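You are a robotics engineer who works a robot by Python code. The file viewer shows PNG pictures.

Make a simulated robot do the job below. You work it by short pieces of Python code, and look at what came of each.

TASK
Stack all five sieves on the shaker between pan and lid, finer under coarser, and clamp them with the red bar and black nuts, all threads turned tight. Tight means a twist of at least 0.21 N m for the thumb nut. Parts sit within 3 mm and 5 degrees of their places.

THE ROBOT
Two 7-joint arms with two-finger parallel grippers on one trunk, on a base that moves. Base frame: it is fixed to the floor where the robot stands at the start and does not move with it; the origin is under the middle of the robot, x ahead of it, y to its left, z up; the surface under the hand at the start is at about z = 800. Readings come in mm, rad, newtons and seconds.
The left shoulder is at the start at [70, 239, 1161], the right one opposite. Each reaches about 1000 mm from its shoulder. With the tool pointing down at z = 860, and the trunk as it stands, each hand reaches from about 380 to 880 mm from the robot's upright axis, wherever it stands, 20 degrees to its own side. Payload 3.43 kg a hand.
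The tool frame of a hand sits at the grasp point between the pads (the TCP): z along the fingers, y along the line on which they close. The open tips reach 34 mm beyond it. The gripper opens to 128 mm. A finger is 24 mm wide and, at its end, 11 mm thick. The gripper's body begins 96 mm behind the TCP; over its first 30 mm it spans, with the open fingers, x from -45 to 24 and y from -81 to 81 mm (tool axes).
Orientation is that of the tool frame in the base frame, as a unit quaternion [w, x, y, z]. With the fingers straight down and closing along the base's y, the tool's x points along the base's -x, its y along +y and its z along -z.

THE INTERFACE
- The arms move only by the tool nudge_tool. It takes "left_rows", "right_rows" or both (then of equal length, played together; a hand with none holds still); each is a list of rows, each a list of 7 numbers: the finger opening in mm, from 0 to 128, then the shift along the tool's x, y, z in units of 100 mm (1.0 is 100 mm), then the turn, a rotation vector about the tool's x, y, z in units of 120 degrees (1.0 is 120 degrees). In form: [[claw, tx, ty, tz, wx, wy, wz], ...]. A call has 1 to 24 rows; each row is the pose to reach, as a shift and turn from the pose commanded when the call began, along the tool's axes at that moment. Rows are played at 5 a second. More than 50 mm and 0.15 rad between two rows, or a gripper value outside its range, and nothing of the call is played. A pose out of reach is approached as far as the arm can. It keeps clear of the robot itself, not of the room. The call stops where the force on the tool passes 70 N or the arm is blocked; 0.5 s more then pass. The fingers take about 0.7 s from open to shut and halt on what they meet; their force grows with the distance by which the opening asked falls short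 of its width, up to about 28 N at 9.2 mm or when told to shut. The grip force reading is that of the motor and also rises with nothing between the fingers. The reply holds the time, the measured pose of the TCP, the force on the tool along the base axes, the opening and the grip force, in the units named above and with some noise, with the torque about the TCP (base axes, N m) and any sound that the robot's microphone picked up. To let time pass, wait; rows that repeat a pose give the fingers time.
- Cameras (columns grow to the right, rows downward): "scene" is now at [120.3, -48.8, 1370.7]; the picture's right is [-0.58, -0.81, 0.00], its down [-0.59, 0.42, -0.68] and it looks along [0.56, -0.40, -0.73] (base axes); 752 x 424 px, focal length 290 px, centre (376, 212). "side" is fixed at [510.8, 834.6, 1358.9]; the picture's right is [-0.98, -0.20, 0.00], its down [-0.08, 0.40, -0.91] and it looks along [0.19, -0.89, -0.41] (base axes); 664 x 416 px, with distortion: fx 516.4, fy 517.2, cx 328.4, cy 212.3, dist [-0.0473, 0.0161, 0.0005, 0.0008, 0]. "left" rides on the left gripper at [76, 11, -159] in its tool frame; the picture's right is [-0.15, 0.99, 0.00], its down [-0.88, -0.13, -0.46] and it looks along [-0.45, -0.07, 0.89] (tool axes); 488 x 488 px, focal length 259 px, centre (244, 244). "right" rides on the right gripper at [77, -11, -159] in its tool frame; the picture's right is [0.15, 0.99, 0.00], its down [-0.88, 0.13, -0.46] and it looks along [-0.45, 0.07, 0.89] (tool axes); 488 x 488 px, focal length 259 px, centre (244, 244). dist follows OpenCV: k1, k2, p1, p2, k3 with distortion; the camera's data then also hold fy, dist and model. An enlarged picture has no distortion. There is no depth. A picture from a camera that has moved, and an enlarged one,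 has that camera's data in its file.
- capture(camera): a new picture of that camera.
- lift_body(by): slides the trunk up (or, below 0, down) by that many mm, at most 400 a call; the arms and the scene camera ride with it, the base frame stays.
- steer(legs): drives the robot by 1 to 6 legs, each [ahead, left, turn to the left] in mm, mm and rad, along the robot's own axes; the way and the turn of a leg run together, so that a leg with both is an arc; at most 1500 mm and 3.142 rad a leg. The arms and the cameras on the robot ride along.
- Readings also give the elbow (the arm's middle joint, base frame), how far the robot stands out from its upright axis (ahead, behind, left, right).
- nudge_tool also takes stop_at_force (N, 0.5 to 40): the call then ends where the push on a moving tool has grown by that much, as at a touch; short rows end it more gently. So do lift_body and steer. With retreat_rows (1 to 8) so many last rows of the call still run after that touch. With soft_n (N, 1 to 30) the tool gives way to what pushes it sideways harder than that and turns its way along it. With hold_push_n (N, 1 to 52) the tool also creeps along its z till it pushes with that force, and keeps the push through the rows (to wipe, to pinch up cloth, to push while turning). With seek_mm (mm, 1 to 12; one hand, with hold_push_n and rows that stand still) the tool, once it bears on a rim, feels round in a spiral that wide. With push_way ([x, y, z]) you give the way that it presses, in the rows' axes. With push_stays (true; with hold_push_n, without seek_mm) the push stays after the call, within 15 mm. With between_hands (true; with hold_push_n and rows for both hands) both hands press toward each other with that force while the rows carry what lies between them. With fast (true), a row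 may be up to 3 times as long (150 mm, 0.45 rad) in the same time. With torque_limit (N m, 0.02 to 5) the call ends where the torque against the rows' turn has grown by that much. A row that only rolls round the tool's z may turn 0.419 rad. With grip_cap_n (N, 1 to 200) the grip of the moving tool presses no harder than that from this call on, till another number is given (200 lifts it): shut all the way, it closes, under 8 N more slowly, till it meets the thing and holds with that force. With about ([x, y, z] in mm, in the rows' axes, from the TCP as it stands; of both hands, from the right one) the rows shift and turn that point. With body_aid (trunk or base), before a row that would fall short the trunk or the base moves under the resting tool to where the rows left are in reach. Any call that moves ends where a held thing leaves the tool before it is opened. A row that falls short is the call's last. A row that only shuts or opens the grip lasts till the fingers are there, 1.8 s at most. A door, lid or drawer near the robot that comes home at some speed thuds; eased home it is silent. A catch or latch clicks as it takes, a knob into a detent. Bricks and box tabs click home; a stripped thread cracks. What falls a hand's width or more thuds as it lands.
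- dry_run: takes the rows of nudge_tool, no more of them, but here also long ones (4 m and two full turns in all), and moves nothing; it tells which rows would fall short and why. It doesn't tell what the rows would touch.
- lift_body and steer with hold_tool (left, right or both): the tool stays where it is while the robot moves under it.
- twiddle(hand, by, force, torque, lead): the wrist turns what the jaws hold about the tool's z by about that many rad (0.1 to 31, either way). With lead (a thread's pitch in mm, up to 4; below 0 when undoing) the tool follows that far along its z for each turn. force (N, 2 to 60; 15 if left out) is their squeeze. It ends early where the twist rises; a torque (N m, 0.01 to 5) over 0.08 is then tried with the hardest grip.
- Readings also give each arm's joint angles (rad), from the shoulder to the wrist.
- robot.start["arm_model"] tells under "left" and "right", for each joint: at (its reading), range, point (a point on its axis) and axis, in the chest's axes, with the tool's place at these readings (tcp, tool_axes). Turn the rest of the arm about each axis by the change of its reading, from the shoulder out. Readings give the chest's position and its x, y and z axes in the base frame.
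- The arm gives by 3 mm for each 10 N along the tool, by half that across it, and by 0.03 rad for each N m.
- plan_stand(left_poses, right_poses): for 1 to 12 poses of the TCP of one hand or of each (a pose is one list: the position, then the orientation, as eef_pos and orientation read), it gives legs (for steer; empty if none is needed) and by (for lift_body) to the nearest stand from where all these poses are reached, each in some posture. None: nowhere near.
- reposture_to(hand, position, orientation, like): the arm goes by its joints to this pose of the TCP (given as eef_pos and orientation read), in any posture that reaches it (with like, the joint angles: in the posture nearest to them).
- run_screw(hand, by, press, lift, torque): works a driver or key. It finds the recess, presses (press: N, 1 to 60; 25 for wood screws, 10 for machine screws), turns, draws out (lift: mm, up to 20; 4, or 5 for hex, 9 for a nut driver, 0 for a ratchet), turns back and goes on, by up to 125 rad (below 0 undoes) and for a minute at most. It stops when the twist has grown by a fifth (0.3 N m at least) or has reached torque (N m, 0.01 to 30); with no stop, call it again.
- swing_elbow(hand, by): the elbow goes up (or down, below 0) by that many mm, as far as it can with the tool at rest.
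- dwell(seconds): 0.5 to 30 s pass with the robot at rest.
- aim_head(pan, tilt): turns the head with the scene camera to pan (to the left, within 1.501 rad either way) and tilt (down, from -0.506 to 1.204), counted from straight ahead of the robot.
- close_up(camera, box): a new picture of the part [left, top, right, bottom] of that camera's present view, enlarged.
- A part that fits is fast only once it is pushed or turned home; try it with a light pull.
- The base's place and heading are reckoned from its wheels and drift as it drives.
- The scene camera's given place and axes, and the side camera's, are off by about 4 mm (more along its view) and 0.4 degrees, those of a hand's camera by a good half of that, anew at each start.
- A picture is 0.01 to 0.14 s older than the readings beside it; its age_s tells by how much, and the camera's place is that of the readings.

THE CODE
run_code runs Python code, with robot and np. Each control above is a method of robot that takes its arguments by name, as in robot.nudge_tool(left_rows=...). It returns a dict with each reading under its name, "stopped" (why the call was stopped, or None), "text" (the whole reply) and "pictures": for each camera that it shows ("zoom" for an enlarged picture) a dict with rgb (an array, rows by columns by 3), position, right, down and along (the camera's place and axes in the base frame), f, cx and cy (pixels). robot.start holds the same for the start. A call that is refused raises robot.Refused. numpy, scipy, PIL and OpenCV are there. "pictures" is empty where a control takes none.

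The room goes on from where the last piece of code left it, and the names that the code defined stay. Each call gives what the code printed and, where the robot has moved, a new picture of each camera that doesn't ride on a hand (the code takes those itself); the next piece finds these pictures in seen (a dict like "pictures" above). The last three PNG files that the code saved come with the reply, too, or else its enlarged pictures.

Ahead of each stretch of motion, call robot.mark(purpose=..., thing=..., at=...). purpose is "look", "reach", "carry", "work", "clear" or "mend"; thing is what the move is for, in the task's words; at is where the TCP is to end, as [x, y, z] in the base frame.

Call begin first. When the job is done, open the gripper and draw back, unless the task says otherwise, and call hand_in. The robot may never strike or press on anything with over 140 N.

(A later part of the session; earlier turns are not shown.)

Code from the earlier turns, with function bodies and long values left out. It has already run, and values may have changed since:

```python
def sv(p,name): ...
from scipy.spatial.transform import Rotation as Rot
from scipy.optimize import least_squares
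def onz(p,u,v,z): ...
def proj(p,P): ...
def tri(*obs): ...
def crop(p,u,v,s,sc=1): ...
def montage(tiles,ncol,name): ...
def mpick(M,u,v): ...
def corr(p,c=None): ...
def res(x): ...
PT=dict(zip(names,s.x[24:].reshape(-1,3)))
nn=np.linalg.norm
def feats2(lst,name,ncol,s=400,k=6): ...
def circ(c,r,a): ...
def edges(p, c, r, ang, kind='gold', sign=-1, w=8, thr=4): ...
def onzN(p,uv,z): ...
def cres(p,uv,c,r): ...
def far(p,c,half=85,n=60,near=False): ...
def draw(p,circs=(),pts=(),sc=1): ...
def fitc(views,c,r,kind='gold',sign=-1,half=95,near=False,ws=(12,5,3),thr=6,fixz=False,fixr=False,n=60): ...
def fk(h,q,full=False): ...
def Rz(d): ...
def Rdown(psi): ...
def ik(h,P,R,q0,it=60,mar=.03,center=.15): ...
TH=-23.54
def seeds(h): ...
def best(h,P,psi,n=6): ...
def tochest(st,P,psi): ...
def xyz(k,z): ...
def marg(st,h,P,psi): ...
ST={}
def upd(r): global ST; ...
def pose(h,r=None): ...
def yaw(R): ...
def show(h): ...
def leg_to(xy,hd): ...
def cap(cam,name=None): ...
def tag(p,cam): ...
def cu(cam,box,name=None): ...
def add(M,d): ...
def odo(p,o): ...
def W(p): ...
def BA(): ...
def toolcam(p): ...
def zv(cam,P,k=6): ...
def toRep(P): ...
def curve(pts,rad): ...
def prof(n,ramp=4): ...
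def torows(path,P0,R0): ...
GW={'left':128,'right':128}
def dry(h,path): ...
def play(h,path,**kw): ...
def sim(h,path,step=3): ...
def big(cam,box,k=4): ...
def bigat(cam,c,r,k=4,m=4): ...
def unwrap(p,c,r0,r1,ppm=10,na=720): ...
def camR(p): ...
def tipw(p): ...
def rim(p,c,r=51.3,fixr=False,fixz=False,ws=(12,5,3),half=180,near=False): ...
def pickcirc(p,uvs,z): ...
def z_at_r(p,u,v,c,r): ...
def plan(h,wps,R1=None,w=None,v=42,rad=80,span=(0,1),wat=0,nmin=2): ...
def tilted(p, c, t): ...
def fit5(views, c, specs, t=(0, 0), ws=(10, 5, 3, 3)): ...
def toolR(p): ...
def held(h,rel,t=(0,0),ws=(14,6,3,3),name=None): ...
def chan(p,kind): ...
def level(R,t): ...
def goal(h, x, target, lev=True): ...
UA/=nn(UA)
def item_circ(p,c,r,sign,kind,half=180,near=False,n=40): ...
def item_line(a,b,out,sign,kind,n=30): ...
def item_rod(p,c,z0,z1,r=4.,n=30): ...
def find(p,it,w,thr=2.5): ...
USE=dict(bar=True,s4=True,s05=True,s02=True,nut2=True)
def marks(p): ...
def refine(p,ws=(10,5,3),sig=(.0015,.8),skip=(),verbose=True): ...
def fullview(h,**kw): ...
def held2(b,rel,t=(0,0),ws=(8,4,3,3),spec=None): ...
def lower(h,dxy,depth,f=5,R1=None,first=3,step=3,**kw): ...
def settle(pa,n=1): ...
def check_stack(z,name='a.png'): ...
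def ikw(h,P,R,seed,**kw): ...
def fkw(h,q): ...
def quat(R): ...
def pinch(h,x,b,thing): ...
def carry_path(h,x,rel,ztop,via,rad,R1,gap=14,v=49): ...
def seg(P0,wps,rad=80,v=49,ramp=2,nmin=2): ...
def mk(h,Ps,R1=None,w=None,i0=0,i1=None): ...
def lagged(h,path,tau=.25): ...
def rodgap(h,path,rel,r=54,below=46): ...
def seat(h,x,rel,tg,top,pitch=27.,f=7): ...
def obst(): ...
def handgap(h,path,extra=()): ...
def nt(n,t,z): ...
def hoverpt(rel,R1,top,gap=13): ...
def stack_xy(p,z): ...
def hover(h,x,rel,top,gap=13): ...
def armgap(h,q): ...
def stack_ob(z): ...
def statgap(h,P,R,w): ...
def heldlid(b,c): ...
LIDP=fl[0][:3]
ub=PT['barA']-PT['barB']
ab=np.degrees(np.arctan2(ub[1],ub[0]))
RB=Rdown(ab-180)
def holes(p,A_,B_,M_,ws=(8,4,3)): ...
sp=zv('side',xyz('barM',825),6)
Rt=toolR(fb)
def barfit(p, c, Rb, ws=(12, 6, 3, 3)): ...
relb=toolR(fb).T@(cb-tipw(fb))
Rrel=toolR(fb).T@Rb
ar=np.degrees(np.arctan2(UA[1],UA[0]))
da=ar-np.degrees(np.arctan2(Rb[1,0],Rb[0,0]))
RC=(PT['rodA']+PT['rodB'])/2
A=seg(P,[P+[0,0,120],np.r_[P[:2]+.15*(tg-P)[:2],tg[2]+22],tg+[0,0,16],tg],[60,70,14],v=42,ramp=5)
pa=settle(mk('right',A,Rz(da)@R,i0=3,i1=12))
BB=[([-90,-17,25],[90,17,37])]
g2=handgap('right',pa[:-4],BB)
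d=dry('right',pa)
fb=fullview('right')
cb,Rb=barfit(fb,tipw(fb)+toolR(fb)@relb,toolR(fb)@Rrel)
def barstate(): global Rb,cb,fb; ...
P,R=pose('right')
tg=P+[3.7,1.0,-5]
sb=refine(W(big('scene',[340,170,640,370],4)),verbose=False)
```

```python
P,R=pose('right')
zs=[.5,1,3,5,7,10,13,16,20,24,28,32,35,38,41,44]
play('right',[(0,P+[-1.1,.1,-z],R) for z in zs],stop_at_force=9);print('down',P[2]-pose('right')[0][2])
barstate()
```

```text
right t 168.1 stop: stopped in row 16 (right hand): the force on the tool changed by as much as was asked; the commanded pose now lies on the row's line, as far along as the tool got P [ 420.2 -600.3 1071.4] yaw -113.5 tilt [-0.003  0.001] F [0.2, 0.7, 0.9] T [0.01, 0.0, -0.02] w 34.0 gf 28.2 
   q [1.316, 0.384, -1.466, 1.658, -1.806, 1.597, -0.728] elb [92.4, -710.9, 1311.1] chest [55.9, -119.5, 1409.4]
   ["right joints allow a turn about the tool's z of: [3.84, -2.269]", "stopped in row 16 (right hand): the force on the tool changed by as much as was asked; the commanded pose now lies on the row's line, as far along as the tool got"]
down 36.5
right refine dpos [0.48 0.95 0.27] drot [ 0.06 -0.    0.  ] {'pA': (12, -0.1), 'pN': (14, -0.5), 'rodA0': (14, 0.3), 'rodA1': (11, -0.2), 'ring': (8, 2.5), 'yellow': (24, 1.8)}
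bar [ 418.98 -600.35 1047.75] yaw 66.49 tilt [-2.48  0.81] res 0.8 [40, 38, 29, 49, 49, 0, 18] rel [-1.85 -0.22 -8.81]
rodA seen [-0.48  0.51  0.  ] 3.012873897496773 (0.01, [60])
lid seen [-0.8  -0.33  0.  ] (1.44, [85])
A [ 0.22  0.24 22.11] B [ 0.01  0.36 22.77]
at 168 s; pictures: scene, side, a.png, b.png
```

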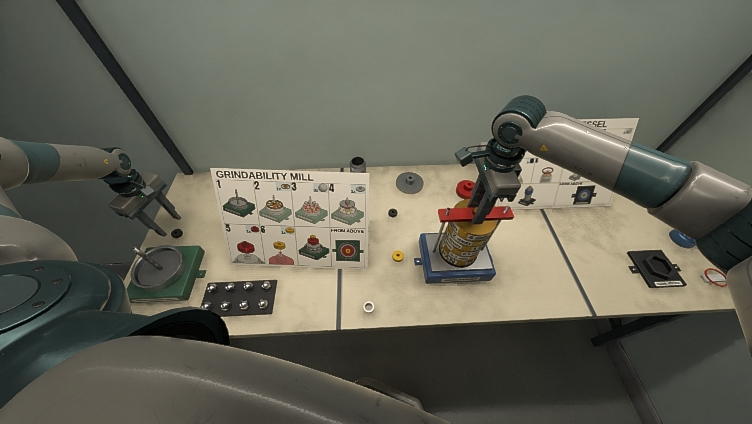

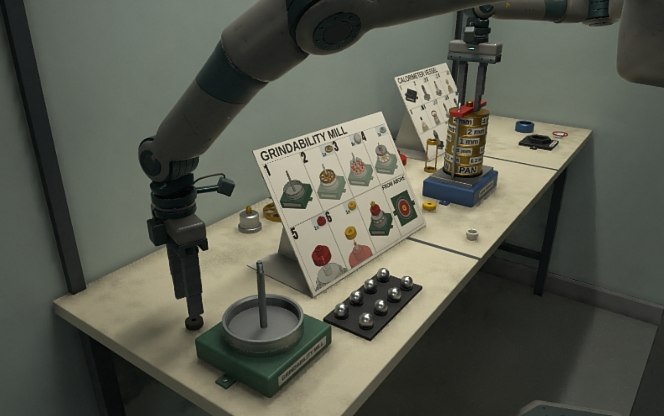

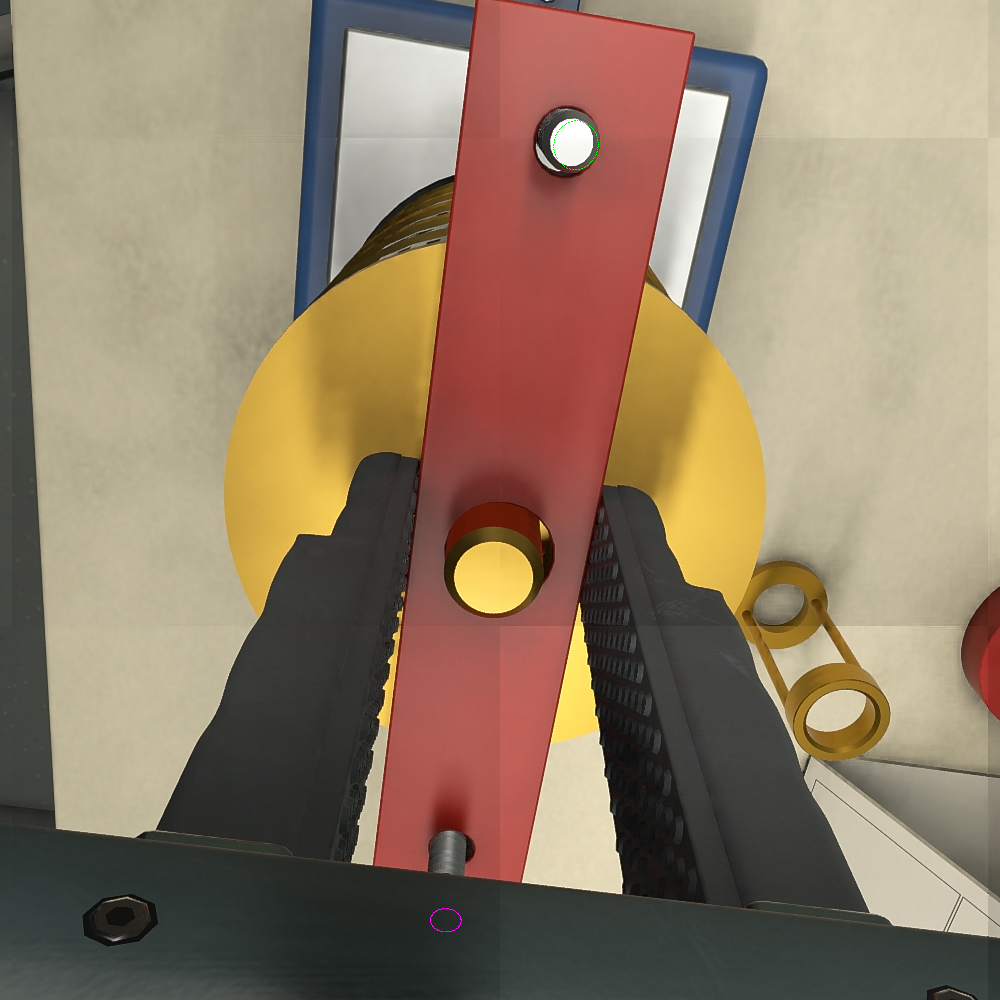

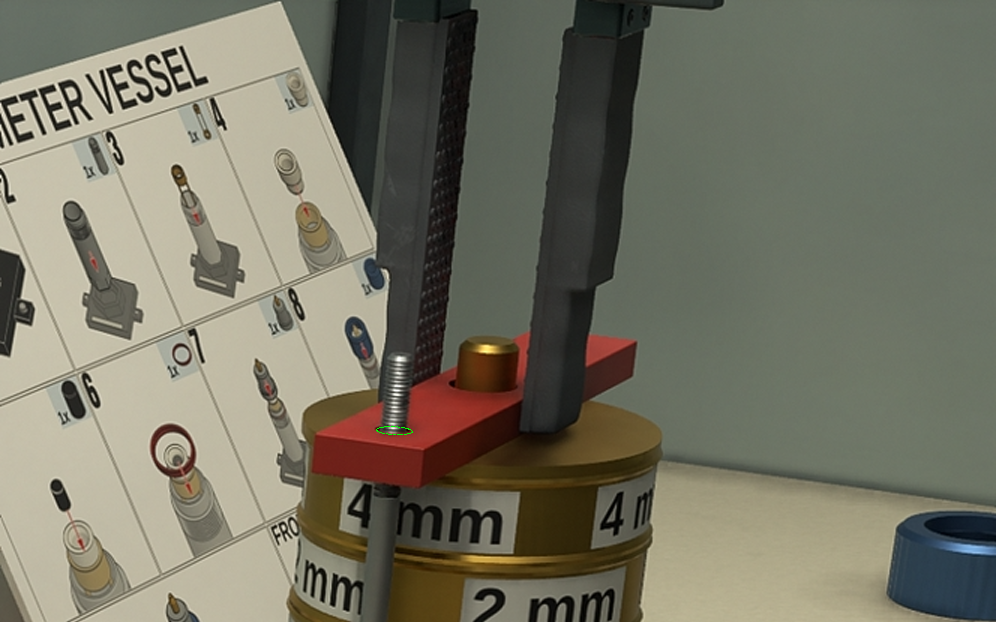

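```python
P,R=pose('right');park=nt(440,-700,1160)
A=seg(P,[P+[0,0,78],park],[25],v=42,ramp=4)
pa=[(58,P,R)]+mk('right',A,w=58);g=handgap('right',pa[3:]);d=dry('right',pa);print(len(pa),g,d)
assert d=='every row is in reach' and g['rodB']>15
robot.mark(purpose='clear',thing='red bar',at=park.tolist())
play('right',pa)
def nutfit(p,c,ws=(24,10,4,3),fixz=True,r=15.1):
    a=fitc([p],c,4.35,'log',0,half=180,thr=1.5,ws=ws,fixz=True,fixr=True)
    o=fitc([p],a[0][:3],r,'log',-1,half=70,near=True,thr=.8,ws=(5,3,3),fixz=True)
    a=fitc([p],a[0][:3],4.35,'log',0,half=180,thr=1.5,ws=(3,3),fixz=True)
    print('hole',a,'top',o);return a[0][:3]
z=zv('left',PT['nut1'],6);cn=nutfit(z,onz(z,230,232,816.7),ws=(6,3));print('tip',tipw(z),'rel',toolR(z).T@(cn-tipw(z)),toolR(z)[:,2])
P,R=pose('left');tg=P+np.r_[cn[:2],805.3]-tipw(z);print(tg)
robot.mark(purpose='reach',thing='black nut',at=tg.tolist())
play('left',settle(plan('left',[tg],v=18)))
z=zv('left',PT['nut1'],5);cn=nutfit(z,cn,ws=(14,6,3));print('tip',tipw(z),'rel',toolR(z).T@(cn-tipw(z)))
def gam(p,g=.6): q=dict(p);q['rgb']=(255*(p['rgb']/255)**g).astype(np.uint8);return q
sv(draw(gam(z),[(cn,4.35)]),'a.png');sv(gam(zv('side',PT['nut1'],6)),'b.png')
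```

```text
16 {'rodA': 55, 'rodB': 43, 'card': 229, 'mill': 778, 'stack': 2} every row is in reach
right t 171.9 stop: None P [ 120.6 -818.7 1158.3] yaw -113.4 tilt [0.002 0.001] F [-0.2, -0.4, 0.5] T [-0.01, -0.01, 0.0] w 57.9 gf 0.0 
   q [1.375, 1.129, -1.344, 1.829, -1.639, 1.635, -1.3] elb [-207.9, -738.1, 1376.2] chest [53.3, -119.7, 1408.3]
   ["right joints allow a turn about the tool's z of: [4.189, -1.571]"]
hole (array([895.231, 152.936, 816.7  ,   4.358]), 0.02, [53]) top (array([895.215, 152.921, 816.7  ,  15.068]), 0.01, [60])
tip [899.554 153.184 848.215] rel [ 3.079  2.91  31.526] [-0.003 -0.001 -1.   ]
[893.677 152.051 839.985]
left t 173.2 stop: None P [893.5 152.  839.4] yaw 46.4 tilt [-0.004  0.   ] F [-0.5, 0.8, -0.9] T [0.02, -0.06, 0.0] w 54.3 gf 0.1 
   q [0.937, 1.281, -1.902, 0.895, -1.0, 0.754, -2.114] elb [647.0, 180.9, 1308.8] chest [53.3, -119.7, 1408.3]
   ["left joints allow a turn about the tool's z of: [0.873, -5.236]"]
hole (array([895.357, 152.959, 816.7  ,   4.389]), 0.04, [60]) top (array([895.37 , 152.968, 816.7  ,  15.177]), 0.03, [60])
tip [894.237 153.023 806.628] rel [ -0.694  -0.822 -10.077]
at 173 s; pictures: scene, side, a.png, b.png
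```

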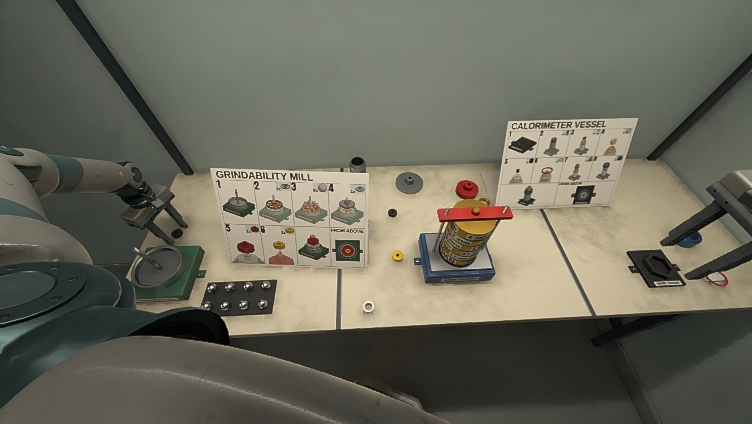

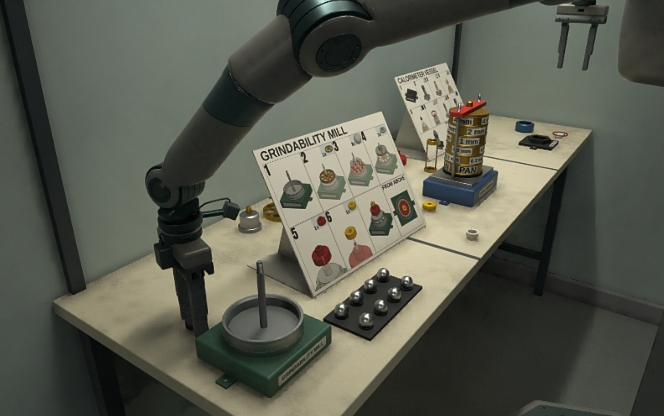

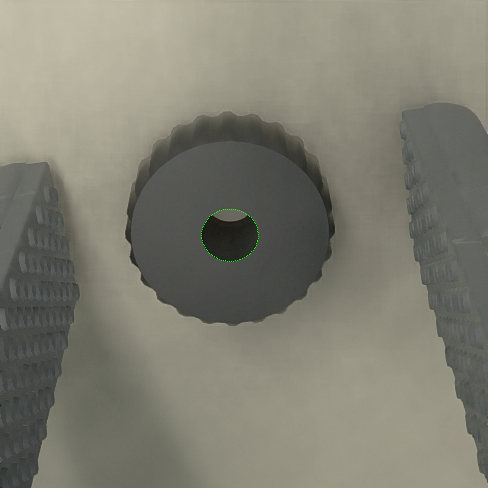

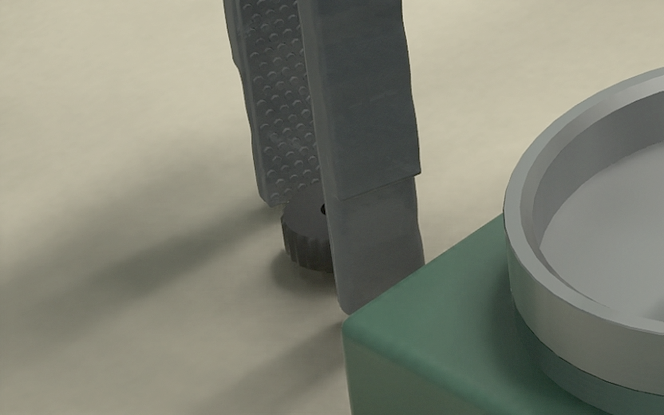

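```python
P,R=pose('left');P1=P+[.9,.2,-.7]
play('left',[(40,P1,R),(0,P1,R)],grip_cap_n=200)
def heldnut(p,rel):
    c=tipw(p)+toolR(p)@rel;a=fitc([p],c,4.37,'log',0,half=180,thr=1.5,ws=(12,5,3),fixz=True,fixr=True)
    o=fitc([p],a[0][:3],15.15,'log',0,half=70,near=True,thr=.8,ws=(4,3,3),fixz=True)
    c=a[0][:3];rel=toolR(p).T@(c-tipw(p));print('nut',c.round(2),'rel',rel.round(2),a[1:],'outer',(o[0][:3]-c).round(2),round(o[0][3],2),'tool z',toolR(p)[:2,2].round(4));return c,rel
cn,rel=heldnut(zv('left',PT['nut1'],5),np.array([0,0,-10.8]))
assert 28<ST['left_grip_width']<34
P,R=pose('left');R1=Rdown(TH+70+150);tg=toRep(PT['rodA'])+[0,0,8+16.5+rel[2]+32.7]
A=seg(P,[P+[0,0,120],[850,80,1152],[600,-330,1152],tg+[0,0,22],tg],[60,90,100,18],v=49.8,ramp=1.5)
pa=mk('left',A,R1,i0=2,i1=len(A)-1);g2=handgap('left',pa[:-2],[([-16,-16,22],[16,16,40])]);d=dry('left',pa);print(len(pa),g2,d);sim('left',pa,6)
```

```text
left t 174.9 stop: None P [895.1 152.7 838.4] yaw 46.4 tilt [-0.006 -0.001] F [-0.2, 0.1, 0.4] T [-0.02, 0.01, 0.03] w 30.6 gf 28.0 
   q [0.93, 1.274, -1.895, 0.874, -0.988, 0.764, -2.129] elb [648.9, 177.4, 1307.8] chest [53.1, -119.8, 1408.3]
   ["left joints allow a turn about the tool's z of: [0.873, -5.236]"]
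nut [895.99 153.79 817.34] rel [ -0.03  -0.02 -10.8 ] (0.04, [60]) outer [0.03 0.   0.  ] 15.16 tool z [-0.004 -0.   ]
23 {'rodA': 41, 'rodB': 170, 'card': 51, 'mill': 60, 'stack': 80} every row is in reach
0 [895. 153. 855.] err 0.0 [ 0.9   1.31 -1.79  0.92 -1.1   0.81 -2.07] [ 646.  191. 1314.]
6 [ 847.   75. 1126.] err 0.0 [ 1.11  1.66 -1.28  1.61 -1.54  1.4  -0.89] [ 590.  287. 1418.]
12 [ 697. -171. 1152.] err 0.0 [ 1.21  1.3  -1.19  2.07 -1.64  1.64  0.69] [ 667.  166. 1367.]
18 [ 536. -416. 1146.] err 0.0 [ 1.54  0.64 -1.61  1.96 -1.61  1.53  2.04] [ 690. -116. 1396.]
22 [ 447. -535. 1117.] err 0.0 [ 1.58  0.29 -1.73  1.69 -1.58  1.41  2.52] [ 626. -253. 1406.]
at 175 s; pictures: scene, side, 941_zoom.png
```

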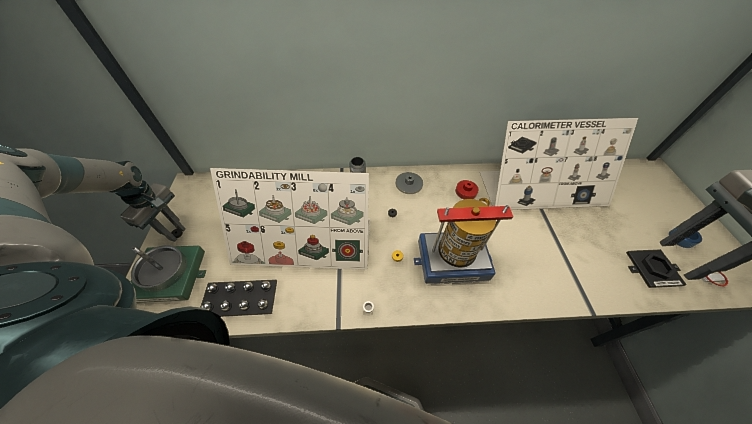

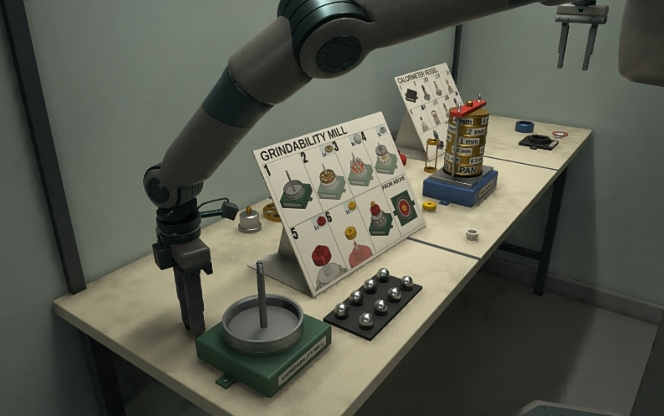

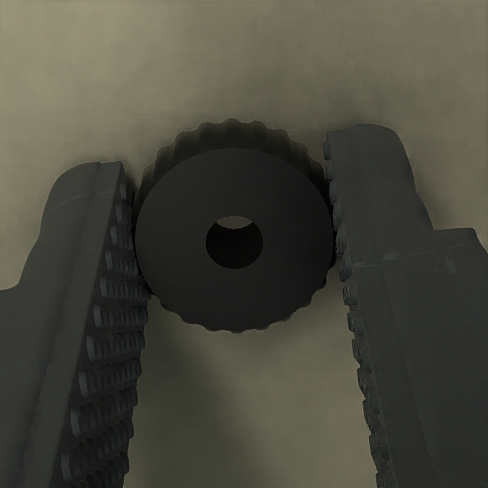

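```python
tg=tg+[0,0,7]
A=seg(P,[P+[0,0,120],[850,80,1152],[600,-330,1152],tg+[0,0,20],tg],[60,90,100,18],v=49.8,ramp=2.5)
pa=mk('left',A,R1,i0=2,i1=len(A)-2);print(len(pa))
robot.mark(purpose='carry',thing='black nut',at=(tg-[0,0,16]).tolist())
play('left',pa);print(tg)
def nutstate(rod):
    global fb,cn,rel
    fb=fullview('left');cn,rel=heldnut(fb,rel);Rt=toolR(fb);bot=cn+Rt[:,2]*16.5
    print('rod - nut bottom',(PT[rod]-bot).round(2))
    u,v=proj(fb,bot)[0];T=[draw(gam(crop(fb,u,v-30,300,2),.7),[(PT[rod],4),(PT[rod]-[0,0,22.7],4),(cn,4.37)])]
    for c in('side','scene'):
        z=zv(c,PT[rod],6);u,v=proj(z,PT[rod])[0];T.append(draw(gam(crop(z,u,v,200,3),.7),[(PT[rod],4),(bot,10),(cn,15.15)]))
    montage(T,3,'a.png');return bot
bot=nutstate('rodA')
```

```text
24
left t 180.8 stop: None P [ 446.3 -533.9 1120.8] yaw -163.7 tilt [ 0.002 -0.002] F [0.4, -0.5, 0.1] T [0.0, -0.02, 0.03] w 30.6 gf 28.0 
   q [1.489, 0.307, -1.585, 1.726, -1.66, 1.543, 2.532] elb [630.3, -244.5, 1369.7] chest [51.3, -123.6, 1404.8]
   ["left joints allow a turn about the tool's z of: [5.411, -0.524]"]
[ 447.229 -534.688 1123.561]
left refine dpos [0.58 0.16 0.55] drot [ 0.04 -0.   -0.04] {'pA': (30, -0.5), 'pF': (30, -0.5), 'rodA0': (15, 0.0), 'rodA1': (21, -0.0), 'ring': (30, 1.3), 'yellow': (24, 1.0), 'white': (24, -0.3)}
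nut [ 448.25 -533.78 1099.7 ] rel [  0.42  -0.03 -10.8 ] (0.25, [60]) outer [-0.09  0.01  0.  ] 15.13 tool z [ 0.002 -0.001]
rod - nut bottom [ -0.31  -0.16 -13.03]
at 181 s; pictures: scene, side, a.png
```

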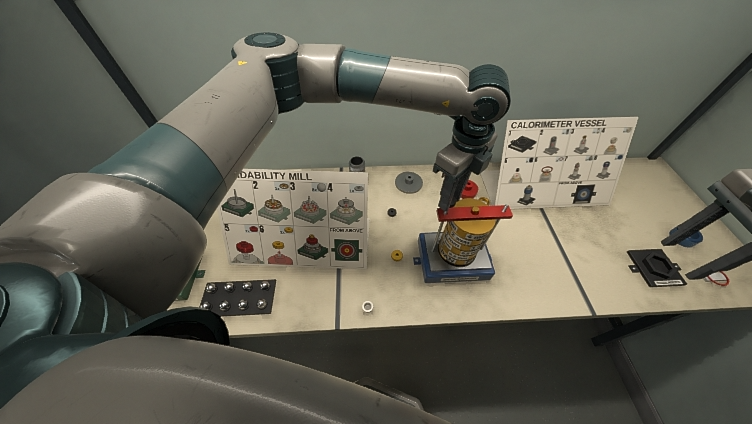

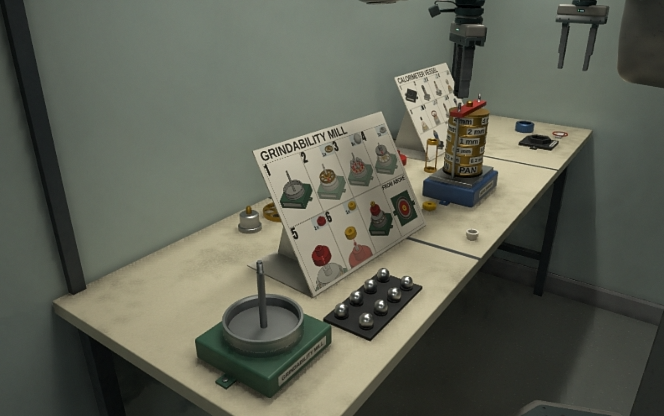

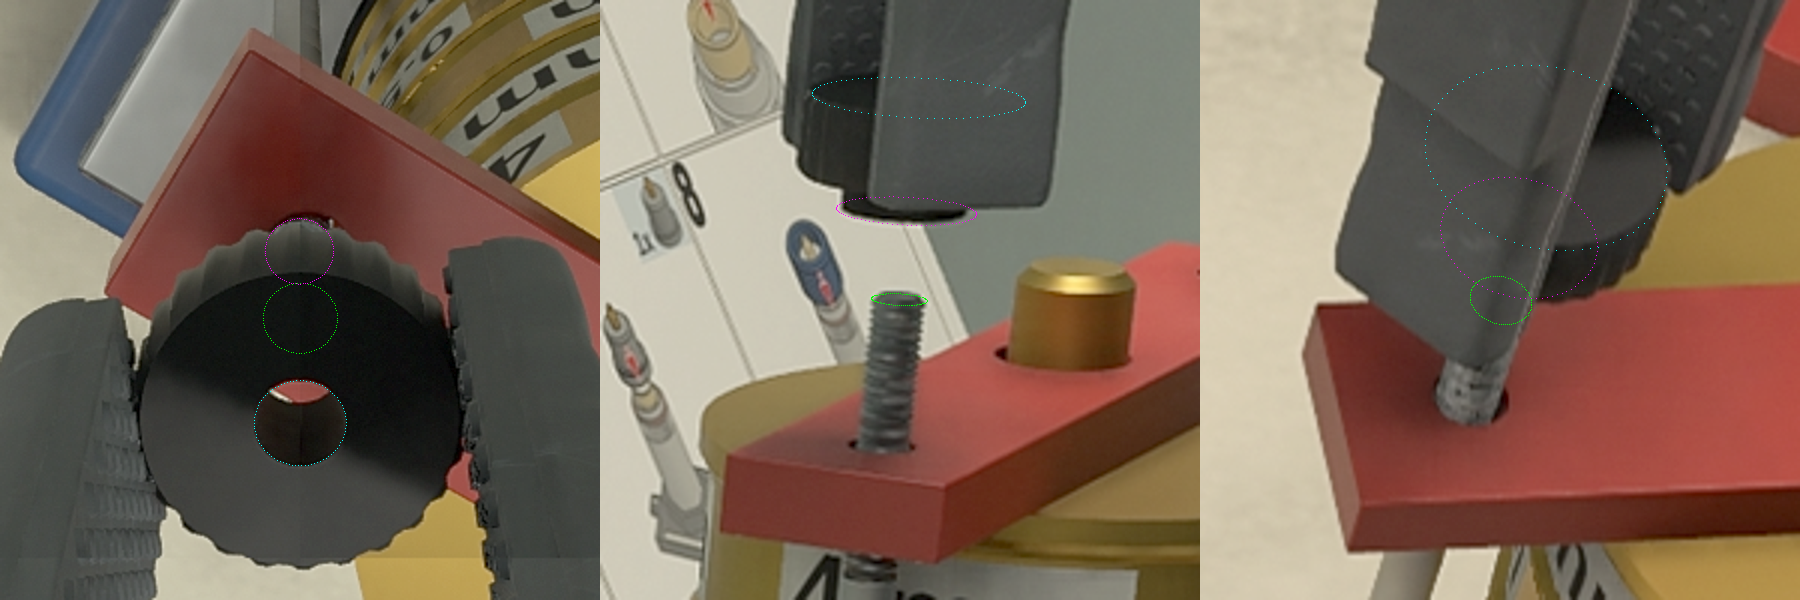

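```python
P,R=pose('left')
zs=[3,6,9,11,13,15,17,19,21,23,25,27]
play('left',[(0,P+[-.5,0,-z],R) for z in zs],stop_at_force=4);print('down',P[2]-pose('left')[0][2])
bot=nutstate('rodA')
```

```text
left t 182.9 stop: stopped in row 8 (left hand): the force on the tool changed by as much as was asked; the commanded pose now lies on the row's line, as far along as the tool got P [ 444.6 -534.7 1107.9] yaw -163.7 tilt [ 0.004 -0.001] F [1.4, -1.4, -1.2] T [-0.02, -0.03, 0.02] w 30.6 gf 28.0 
   q [1.468, 0.305, -1.595, 1.724, -1.682, 1.529, 2.534] elb [626.0, -245.2, 1365.0] chest [51.3, -123.9, 1404.8]
   ["left joints allow a turn about the tool's z of: [5.411, -0.524]", "stopped in row 8 (left hand): the force on the tool changed by as much as was asked; the commanded pose now lies on the row's line, as far along as the tool got"]
down 12.899999999999864
left refine dpos [-0.64  0.36 -0.18] drot [-0.06  0.03 -0.05] {'pA': (30, -0.8), 'pF': (30, -0.3), 'rodA0': (15, -0.0), 'rodA1': (20, 0.3), 'ring': (30, 1.0), 'yellow': (24, 1.0), 'white': (24, -0.4)}
nut [ 446.97 -533.78 1085.86] rel [  0.35  -0.04 -10.8 ] (0.22, [60]) outer [-0.03 -0.    0.  ] 15.12 tool z [ 0.004 -0.001]
rod - nut bottom [ 0.94 -0.17  0.8 ]
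at 183 s; pictures: scene, side, a.png
```

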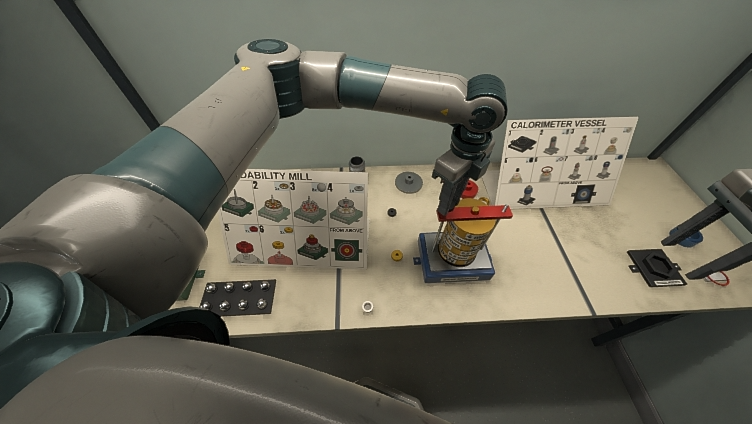

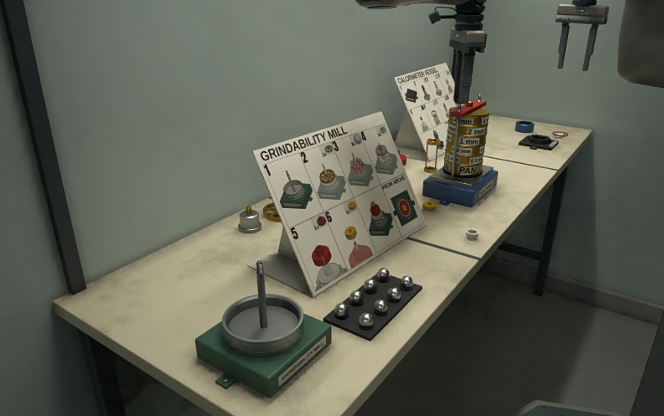

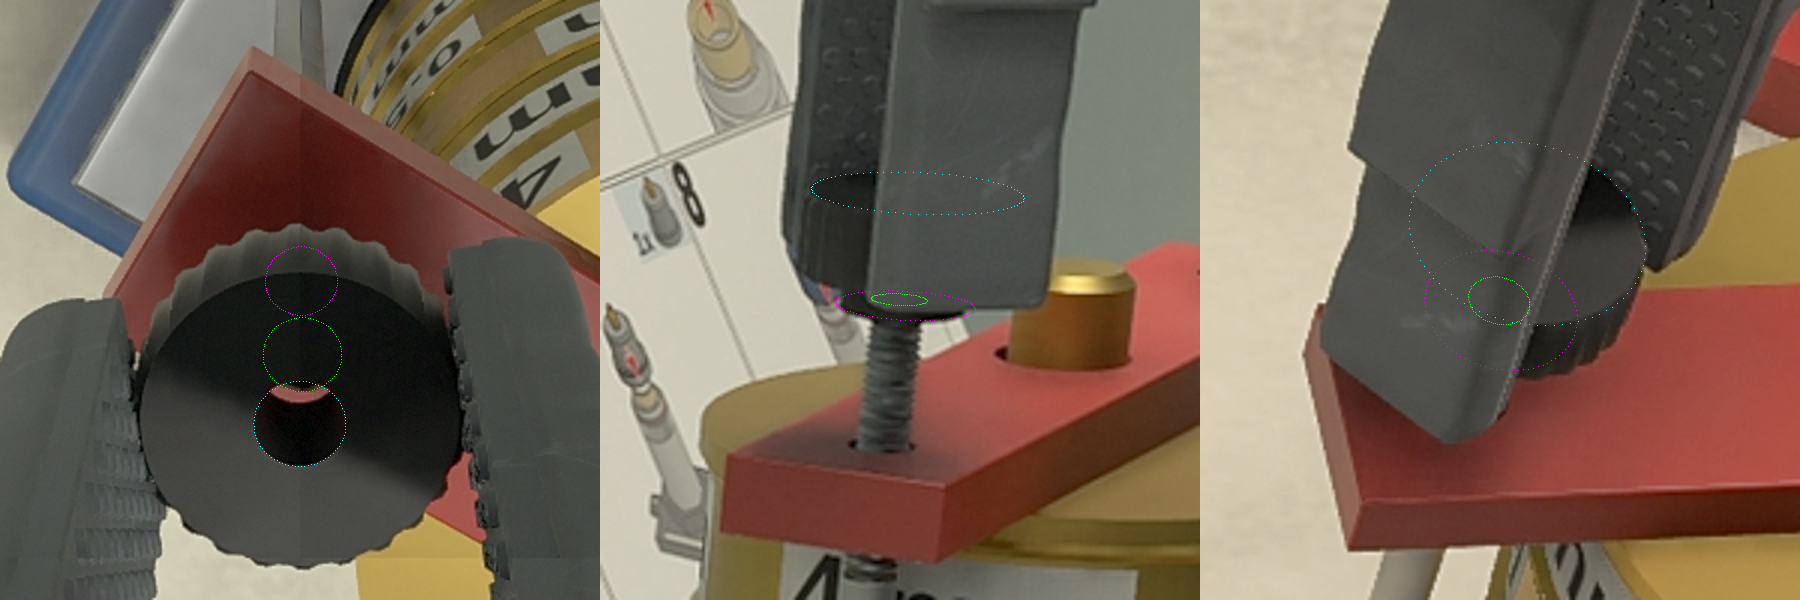

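```python
P,R=pose('left')
zs=[0,0,1,2,3.5,5,6.5,8,10,12,14,16]
play('left',[(0,P+[1.0,-.1,-z],R) for z in zs],stop_at_force=5);print('down',P[2]-pose('left')[0][2])
bot=nutstate('rodA')
```

```text
left t 186.1 stop: stopped in row 12 (left hand): the force on the tool changed by as much as was asked; the commanded pose now lies on the row's line, as far along as the tool got P [ 445.9 -534.9 1091.8] yaw -163.7 tilt [ 0.003 -0.004] F [-0.2, -2.6, -0.1] T [-0.06, -0.02, -0.01] w 30.6 gf 28.2 
   q [1.447, 0.307, -1.607, 1.717, -1.705, 1.51, 2.529] elb [626.2, -243.5, 1357.3] chest [51.8, -124.6, 1407.0]
   ["left joints allow a turn about the tool's z of: [5.411, -0.524]", "stopped in row 12 (left hand): the force on the tool changed by as much as was asked; the commanded pose now lies on the row's line, as far along as the tool got"]
down 16.100000000000136
left refine dpos [ 0.44 -0.64  0.83] drot [ 0.    0.06 -0.06] {'pA': (30, -0.7), 'pF': (30, -0.5), 'rodA0': (17, 0.3), 'rodA1': (22, -0.1), 'ring': (30, 1.4), 'yellow': (24, 1.1), 'white': (24, -0.3)}
nut [ 447.64 -533.78 1069.63] rel [  0.33  -0.08 -10.8 ] (0.27, [60]) outer [-0.   -0.07  0.  ] 15.14 tool z [ 0.002 -0.003]
rod - nut bottom [ 0.29 -0.14 17.03]
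at 186 s; pictures: scene, side, a.png
```

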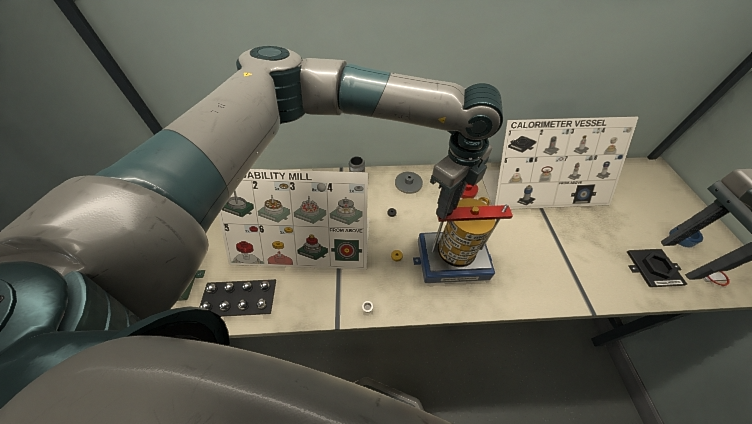

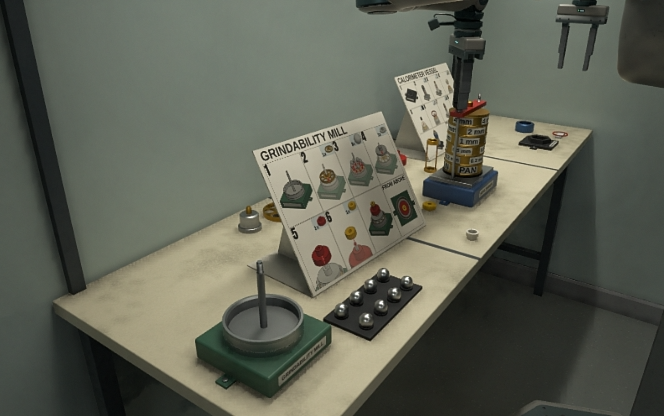

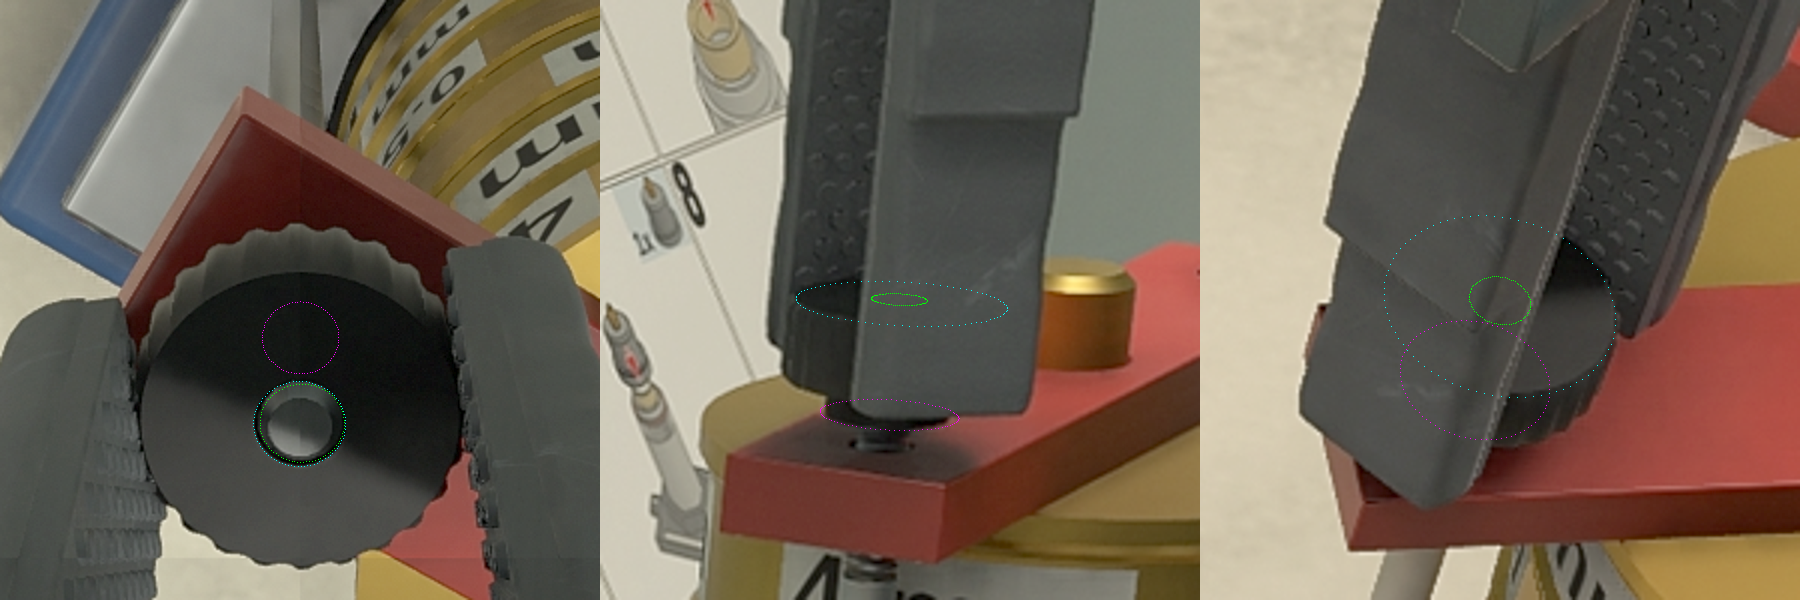

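```python
def roll(h,ang,step=.4,w=0,shift=(0,0,0),lead=0,**kw):
    P,R=pose(h);n=int(np.ceil(abs(ang)/step));s=R.T@np.array(shift,float)/100
    rows=([[w,*map(float,s),0,0,0]] if nn(s)>0 else [])+[[w,float(s[0]),float(s[1]),float(s[2]+lead*a/6.283/100),0,0,float(a/np.radians(120))] for a in np.linspace(0,ang,n+1)[1:]]
    r=upd(robot.nudge_tool(**{h+'_rows':rows},**kw));GW[h]=w;show(h);print(extra(r),'dz',round(pose(h)[0][2]-P[2],1));return r
def extra(r): return [l for l in r['text'].split('\n') if not l.startswith(('left_','right_','clock','trunk travel','robot x','stands','chest','head'))]
robot.mark(purpose='work',thing='black nut',at=(pose('left')[0]-[0,0,5]).tolist())
roll('left',5.2,hold_push_n=4,torque_limit=.2)
bot=nutstate('rodA')
```

```text
left t 190.4 stop: None P [ 446.3 -534.7 1089.2] yaw -101.4 tilt [ 0.004 -0.002] F [2.2, -3.3, 2.6] T [-0.06, 0.08, 0.07] w 30.3 gf 27.3 
   q [1.532, 0.295, -1.728, 1.714, -1.641, 1.408, -2.656] elb [627.0, -250.3, 1386.7] chest [52.0, -124.5, 1407.0]
["left joints allow a turn about the tool's z of: [0.175, -5.76]"] dz -2.6
left refine dpos [ 0.05 -0.58  0.53] drot [-0.07  0.01 -0.05] {'pA': (30, -0.5), 'pF': (13, -1.5), 'pN': (17, -1.5), 'rodA0': (20, 0.3), 'rodA1': (22, -0.0), 'ring': (27, 1.0), 'yellow': (24, 1.3), 'white': (11, -1.3)}
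nut [ 446.82 -536.41 1068.22] rel [ -1.89  -0.4  -10.81] (0.75, [32]) outer [0.68 1.79 0.  ] 15.31 tool z [ 0.006 -0.   ]
rod - nut bottom [ 1.05  2.45 18.45]
at 190 s; pictures: scene, side, a.png
```

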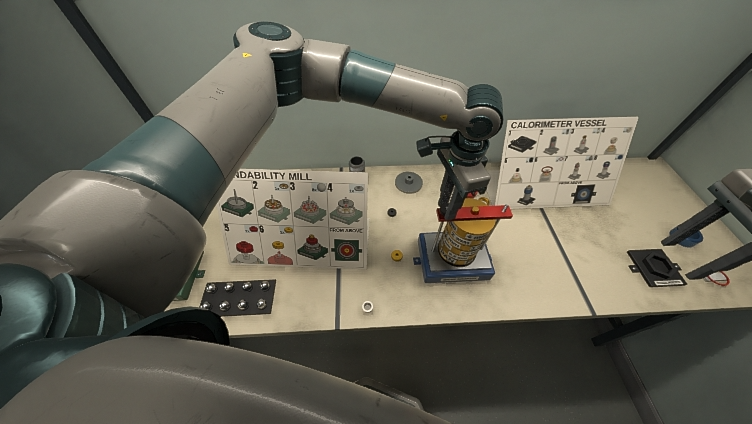

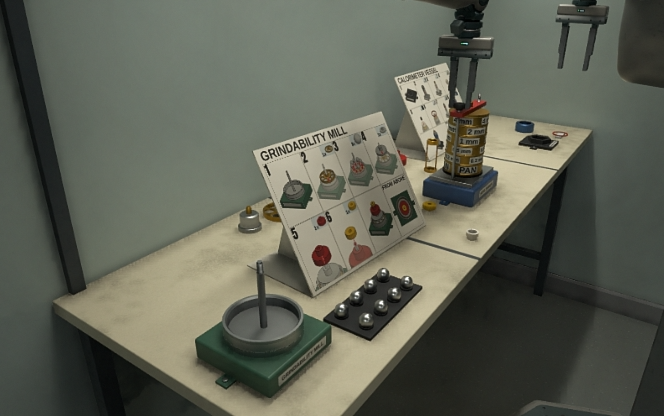

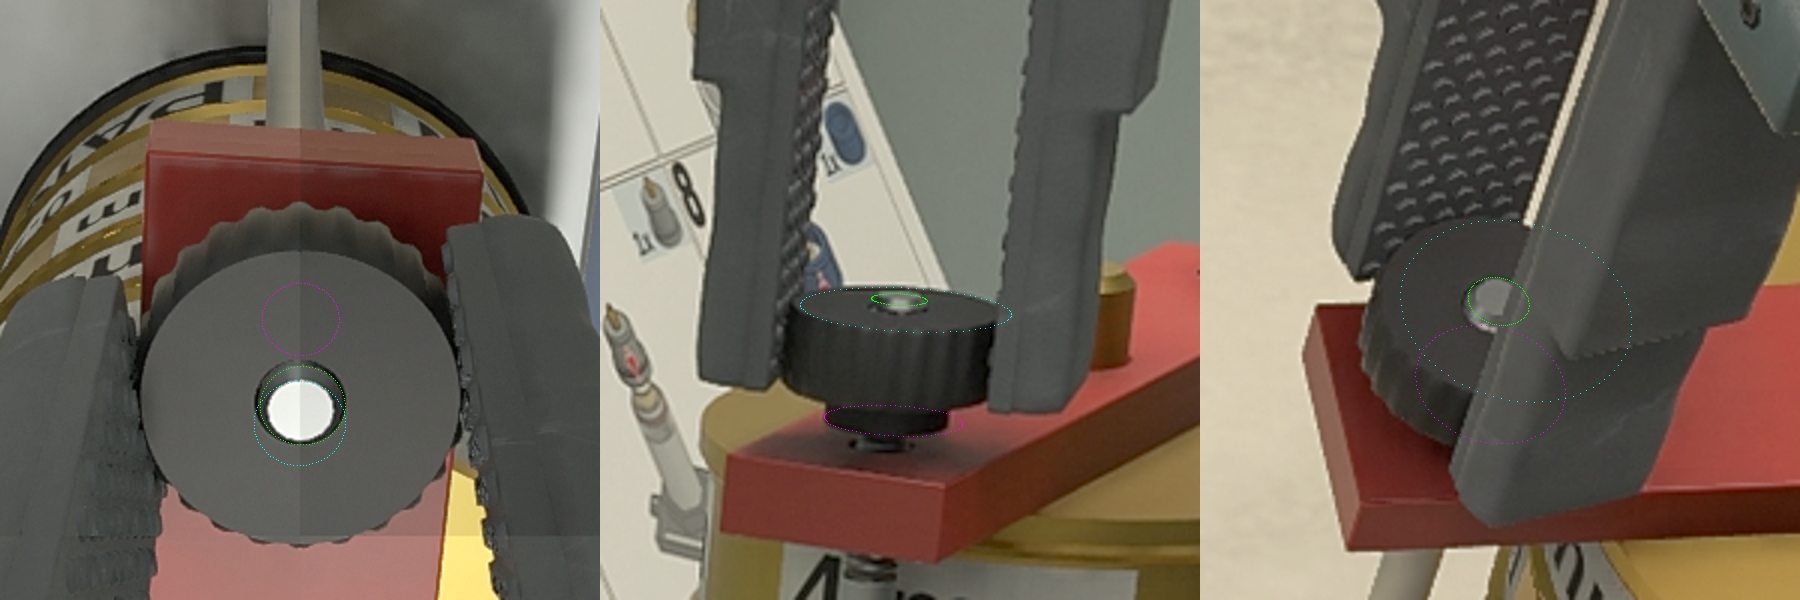

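```python
P,R=pose('left')
r=upd(robot.twiddle(hand='left',by=31,force=15,torque=0.3,lead=1.25));show('left');print(extra(r),pose('left')[0]-P);GW['left']=ST['left_grip_width']
def nutlook(rod):
    T=[]
    for c in('left','side','scene'):
        z=zv(c,PT[rod]-[0,0,10],6);u,v=proj(z,PT[rod]-[0,0,10])[0];s=450 if c=='left' else 200;T.append(gam(crop(z,u,v,s,600/s),.7))
    montage(T,3,'a.png')
nutlook('rodA')
```

```text
left t 260.0 stop: None P [ 447.7 -535.  1088.9] yaw -84.1 tilt [-0.006  0.003] F [0.0, 0.0, -0.9] T [0.01, 0.0, 0.01] w 47.2 gf 0.0 
   q [1.436, 0.305, -1.604, 1.707, -1.707, 1.51, -2.375] elb [626.5, -247.1, 1348.9] chest [51.8, -124.2, 1407.0]
['fingers rolled: 24.819', 'strokes: 10'] [ 1.4 -0.3 -0.3]
at 260 s; pictures: scene, side, a.png
```

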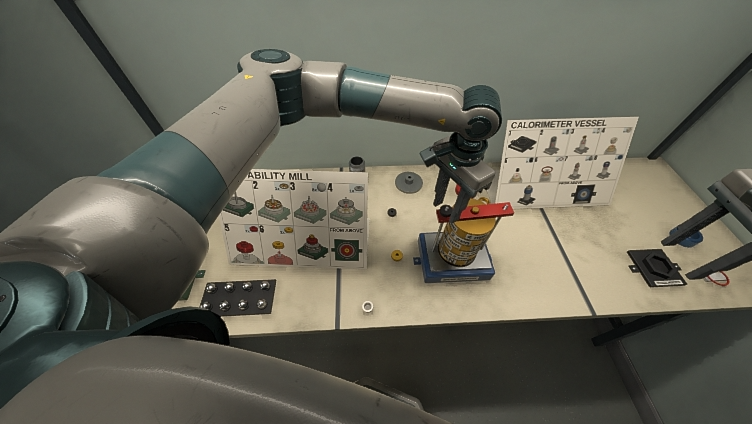

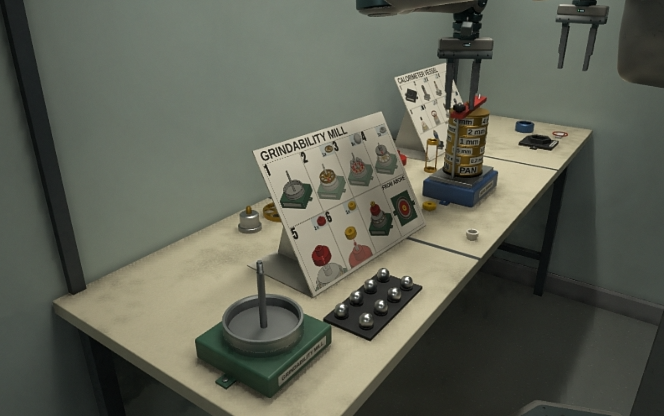

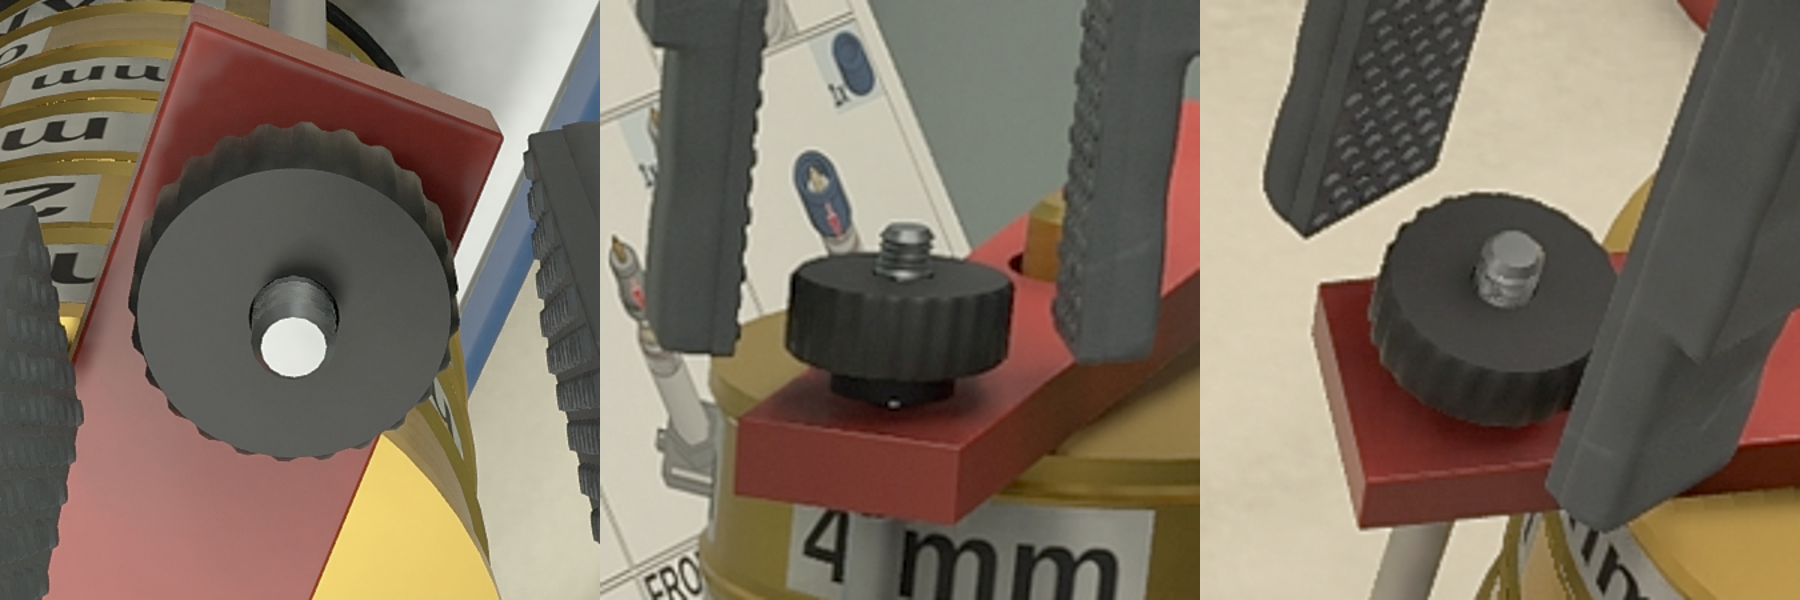

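```python
print(r['text']);print({k:v for k,v in r.items() if k not in('text','pictures') and not k.startswith(('left_','right_'))})
sv(draw(zv('side',RC-[0,0,25],6),[(xyz('rodA',1047.6),5.15),(xyz('rodB',1047.6),5.15),(LIDP,54.25)],sc=2),'b.png')
sv(draw(zv('scene',RC-[0,0,25],6),[(xyz('rodA',1047.6),5.15),(xyz('rodB',1047.6),5.15),(LIDP,54.25)],sc=2),'c.png')
```

```text
clock: 260.0
left_eef_pos: [447.7, -535.0, 1088.9]
left_orientation: [-0.003, 0.67, 0.743, -0.001]
left_contact_force: [0.0, 0.0, -0.9]
left_mean force: [-0.45, -0.68, -0.42]
left_wrist_torque: [0.01, 0.0, 0.01]
left_grip_width: 47.2
left_finger_force: 0.0
left_joint angles: [1.436, 0.305, -1.604, 1.707, -1.707, 1.51, -2.375]
left_elbow: [626.5, -247.1, 1348.9]
right_eef_pos: [118.9, -821.4, 1157.6]
right_orientation: [0.0, 0.836, 0.549, 0.001]
right_contact_force: [0.0, -0.8, 0.0]
right_mean force: [0.02, 0.12, 0.04]
right_wrist_torque: [-0.01, 0.02, -0.01]
right_grip_width: 57.9
right_finger_force: 0.0
right_joint angles: [1.375, 1.131, -1.333, 1.834, -1.639, 1.646, -1.297]
right_elbow: [-212.1, -734.7, 1373.1]
trunk travel left (down, up): [-887.0, 53.0]
robot x, y, heading: [50.3, -116.1, -0.824]
stands out: [635.0, 299.0, 397.0, 694.0]
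chest position: [51.8, -124.2, 1407.0]
chest axes: [[0.6784, -0.7347, -0.0043], [0.7347, 0.6784, 0.0016], [0.0017, -0.0043, 1.0]]
head pan, tilt: [0.358, 0.92]
fingers rolled: 24.819
strokes: 10
{'stopped': None, 'clock': 260.0, 'trunk travel left (down, up)': [-887.0, 53.0], 'robot x, y, heading': [50.3, -116.1, -0.824], 'stands out': [635.0, 299.0, 397.0, 694.0], 'chest position': [51.8, -124.2, 1407.0], 'chest axes': [[0.6784, -0.7347, -0.0043], [0.7347, 0.6784, 0.0016], [0.0017, -0.0043, 1.0]], 'head pan, tilt': [0.358, 0.92], 'fingers rolled': 24.819, 'strokes': 10}
at 260 s; pictures: b.png, c.png
```

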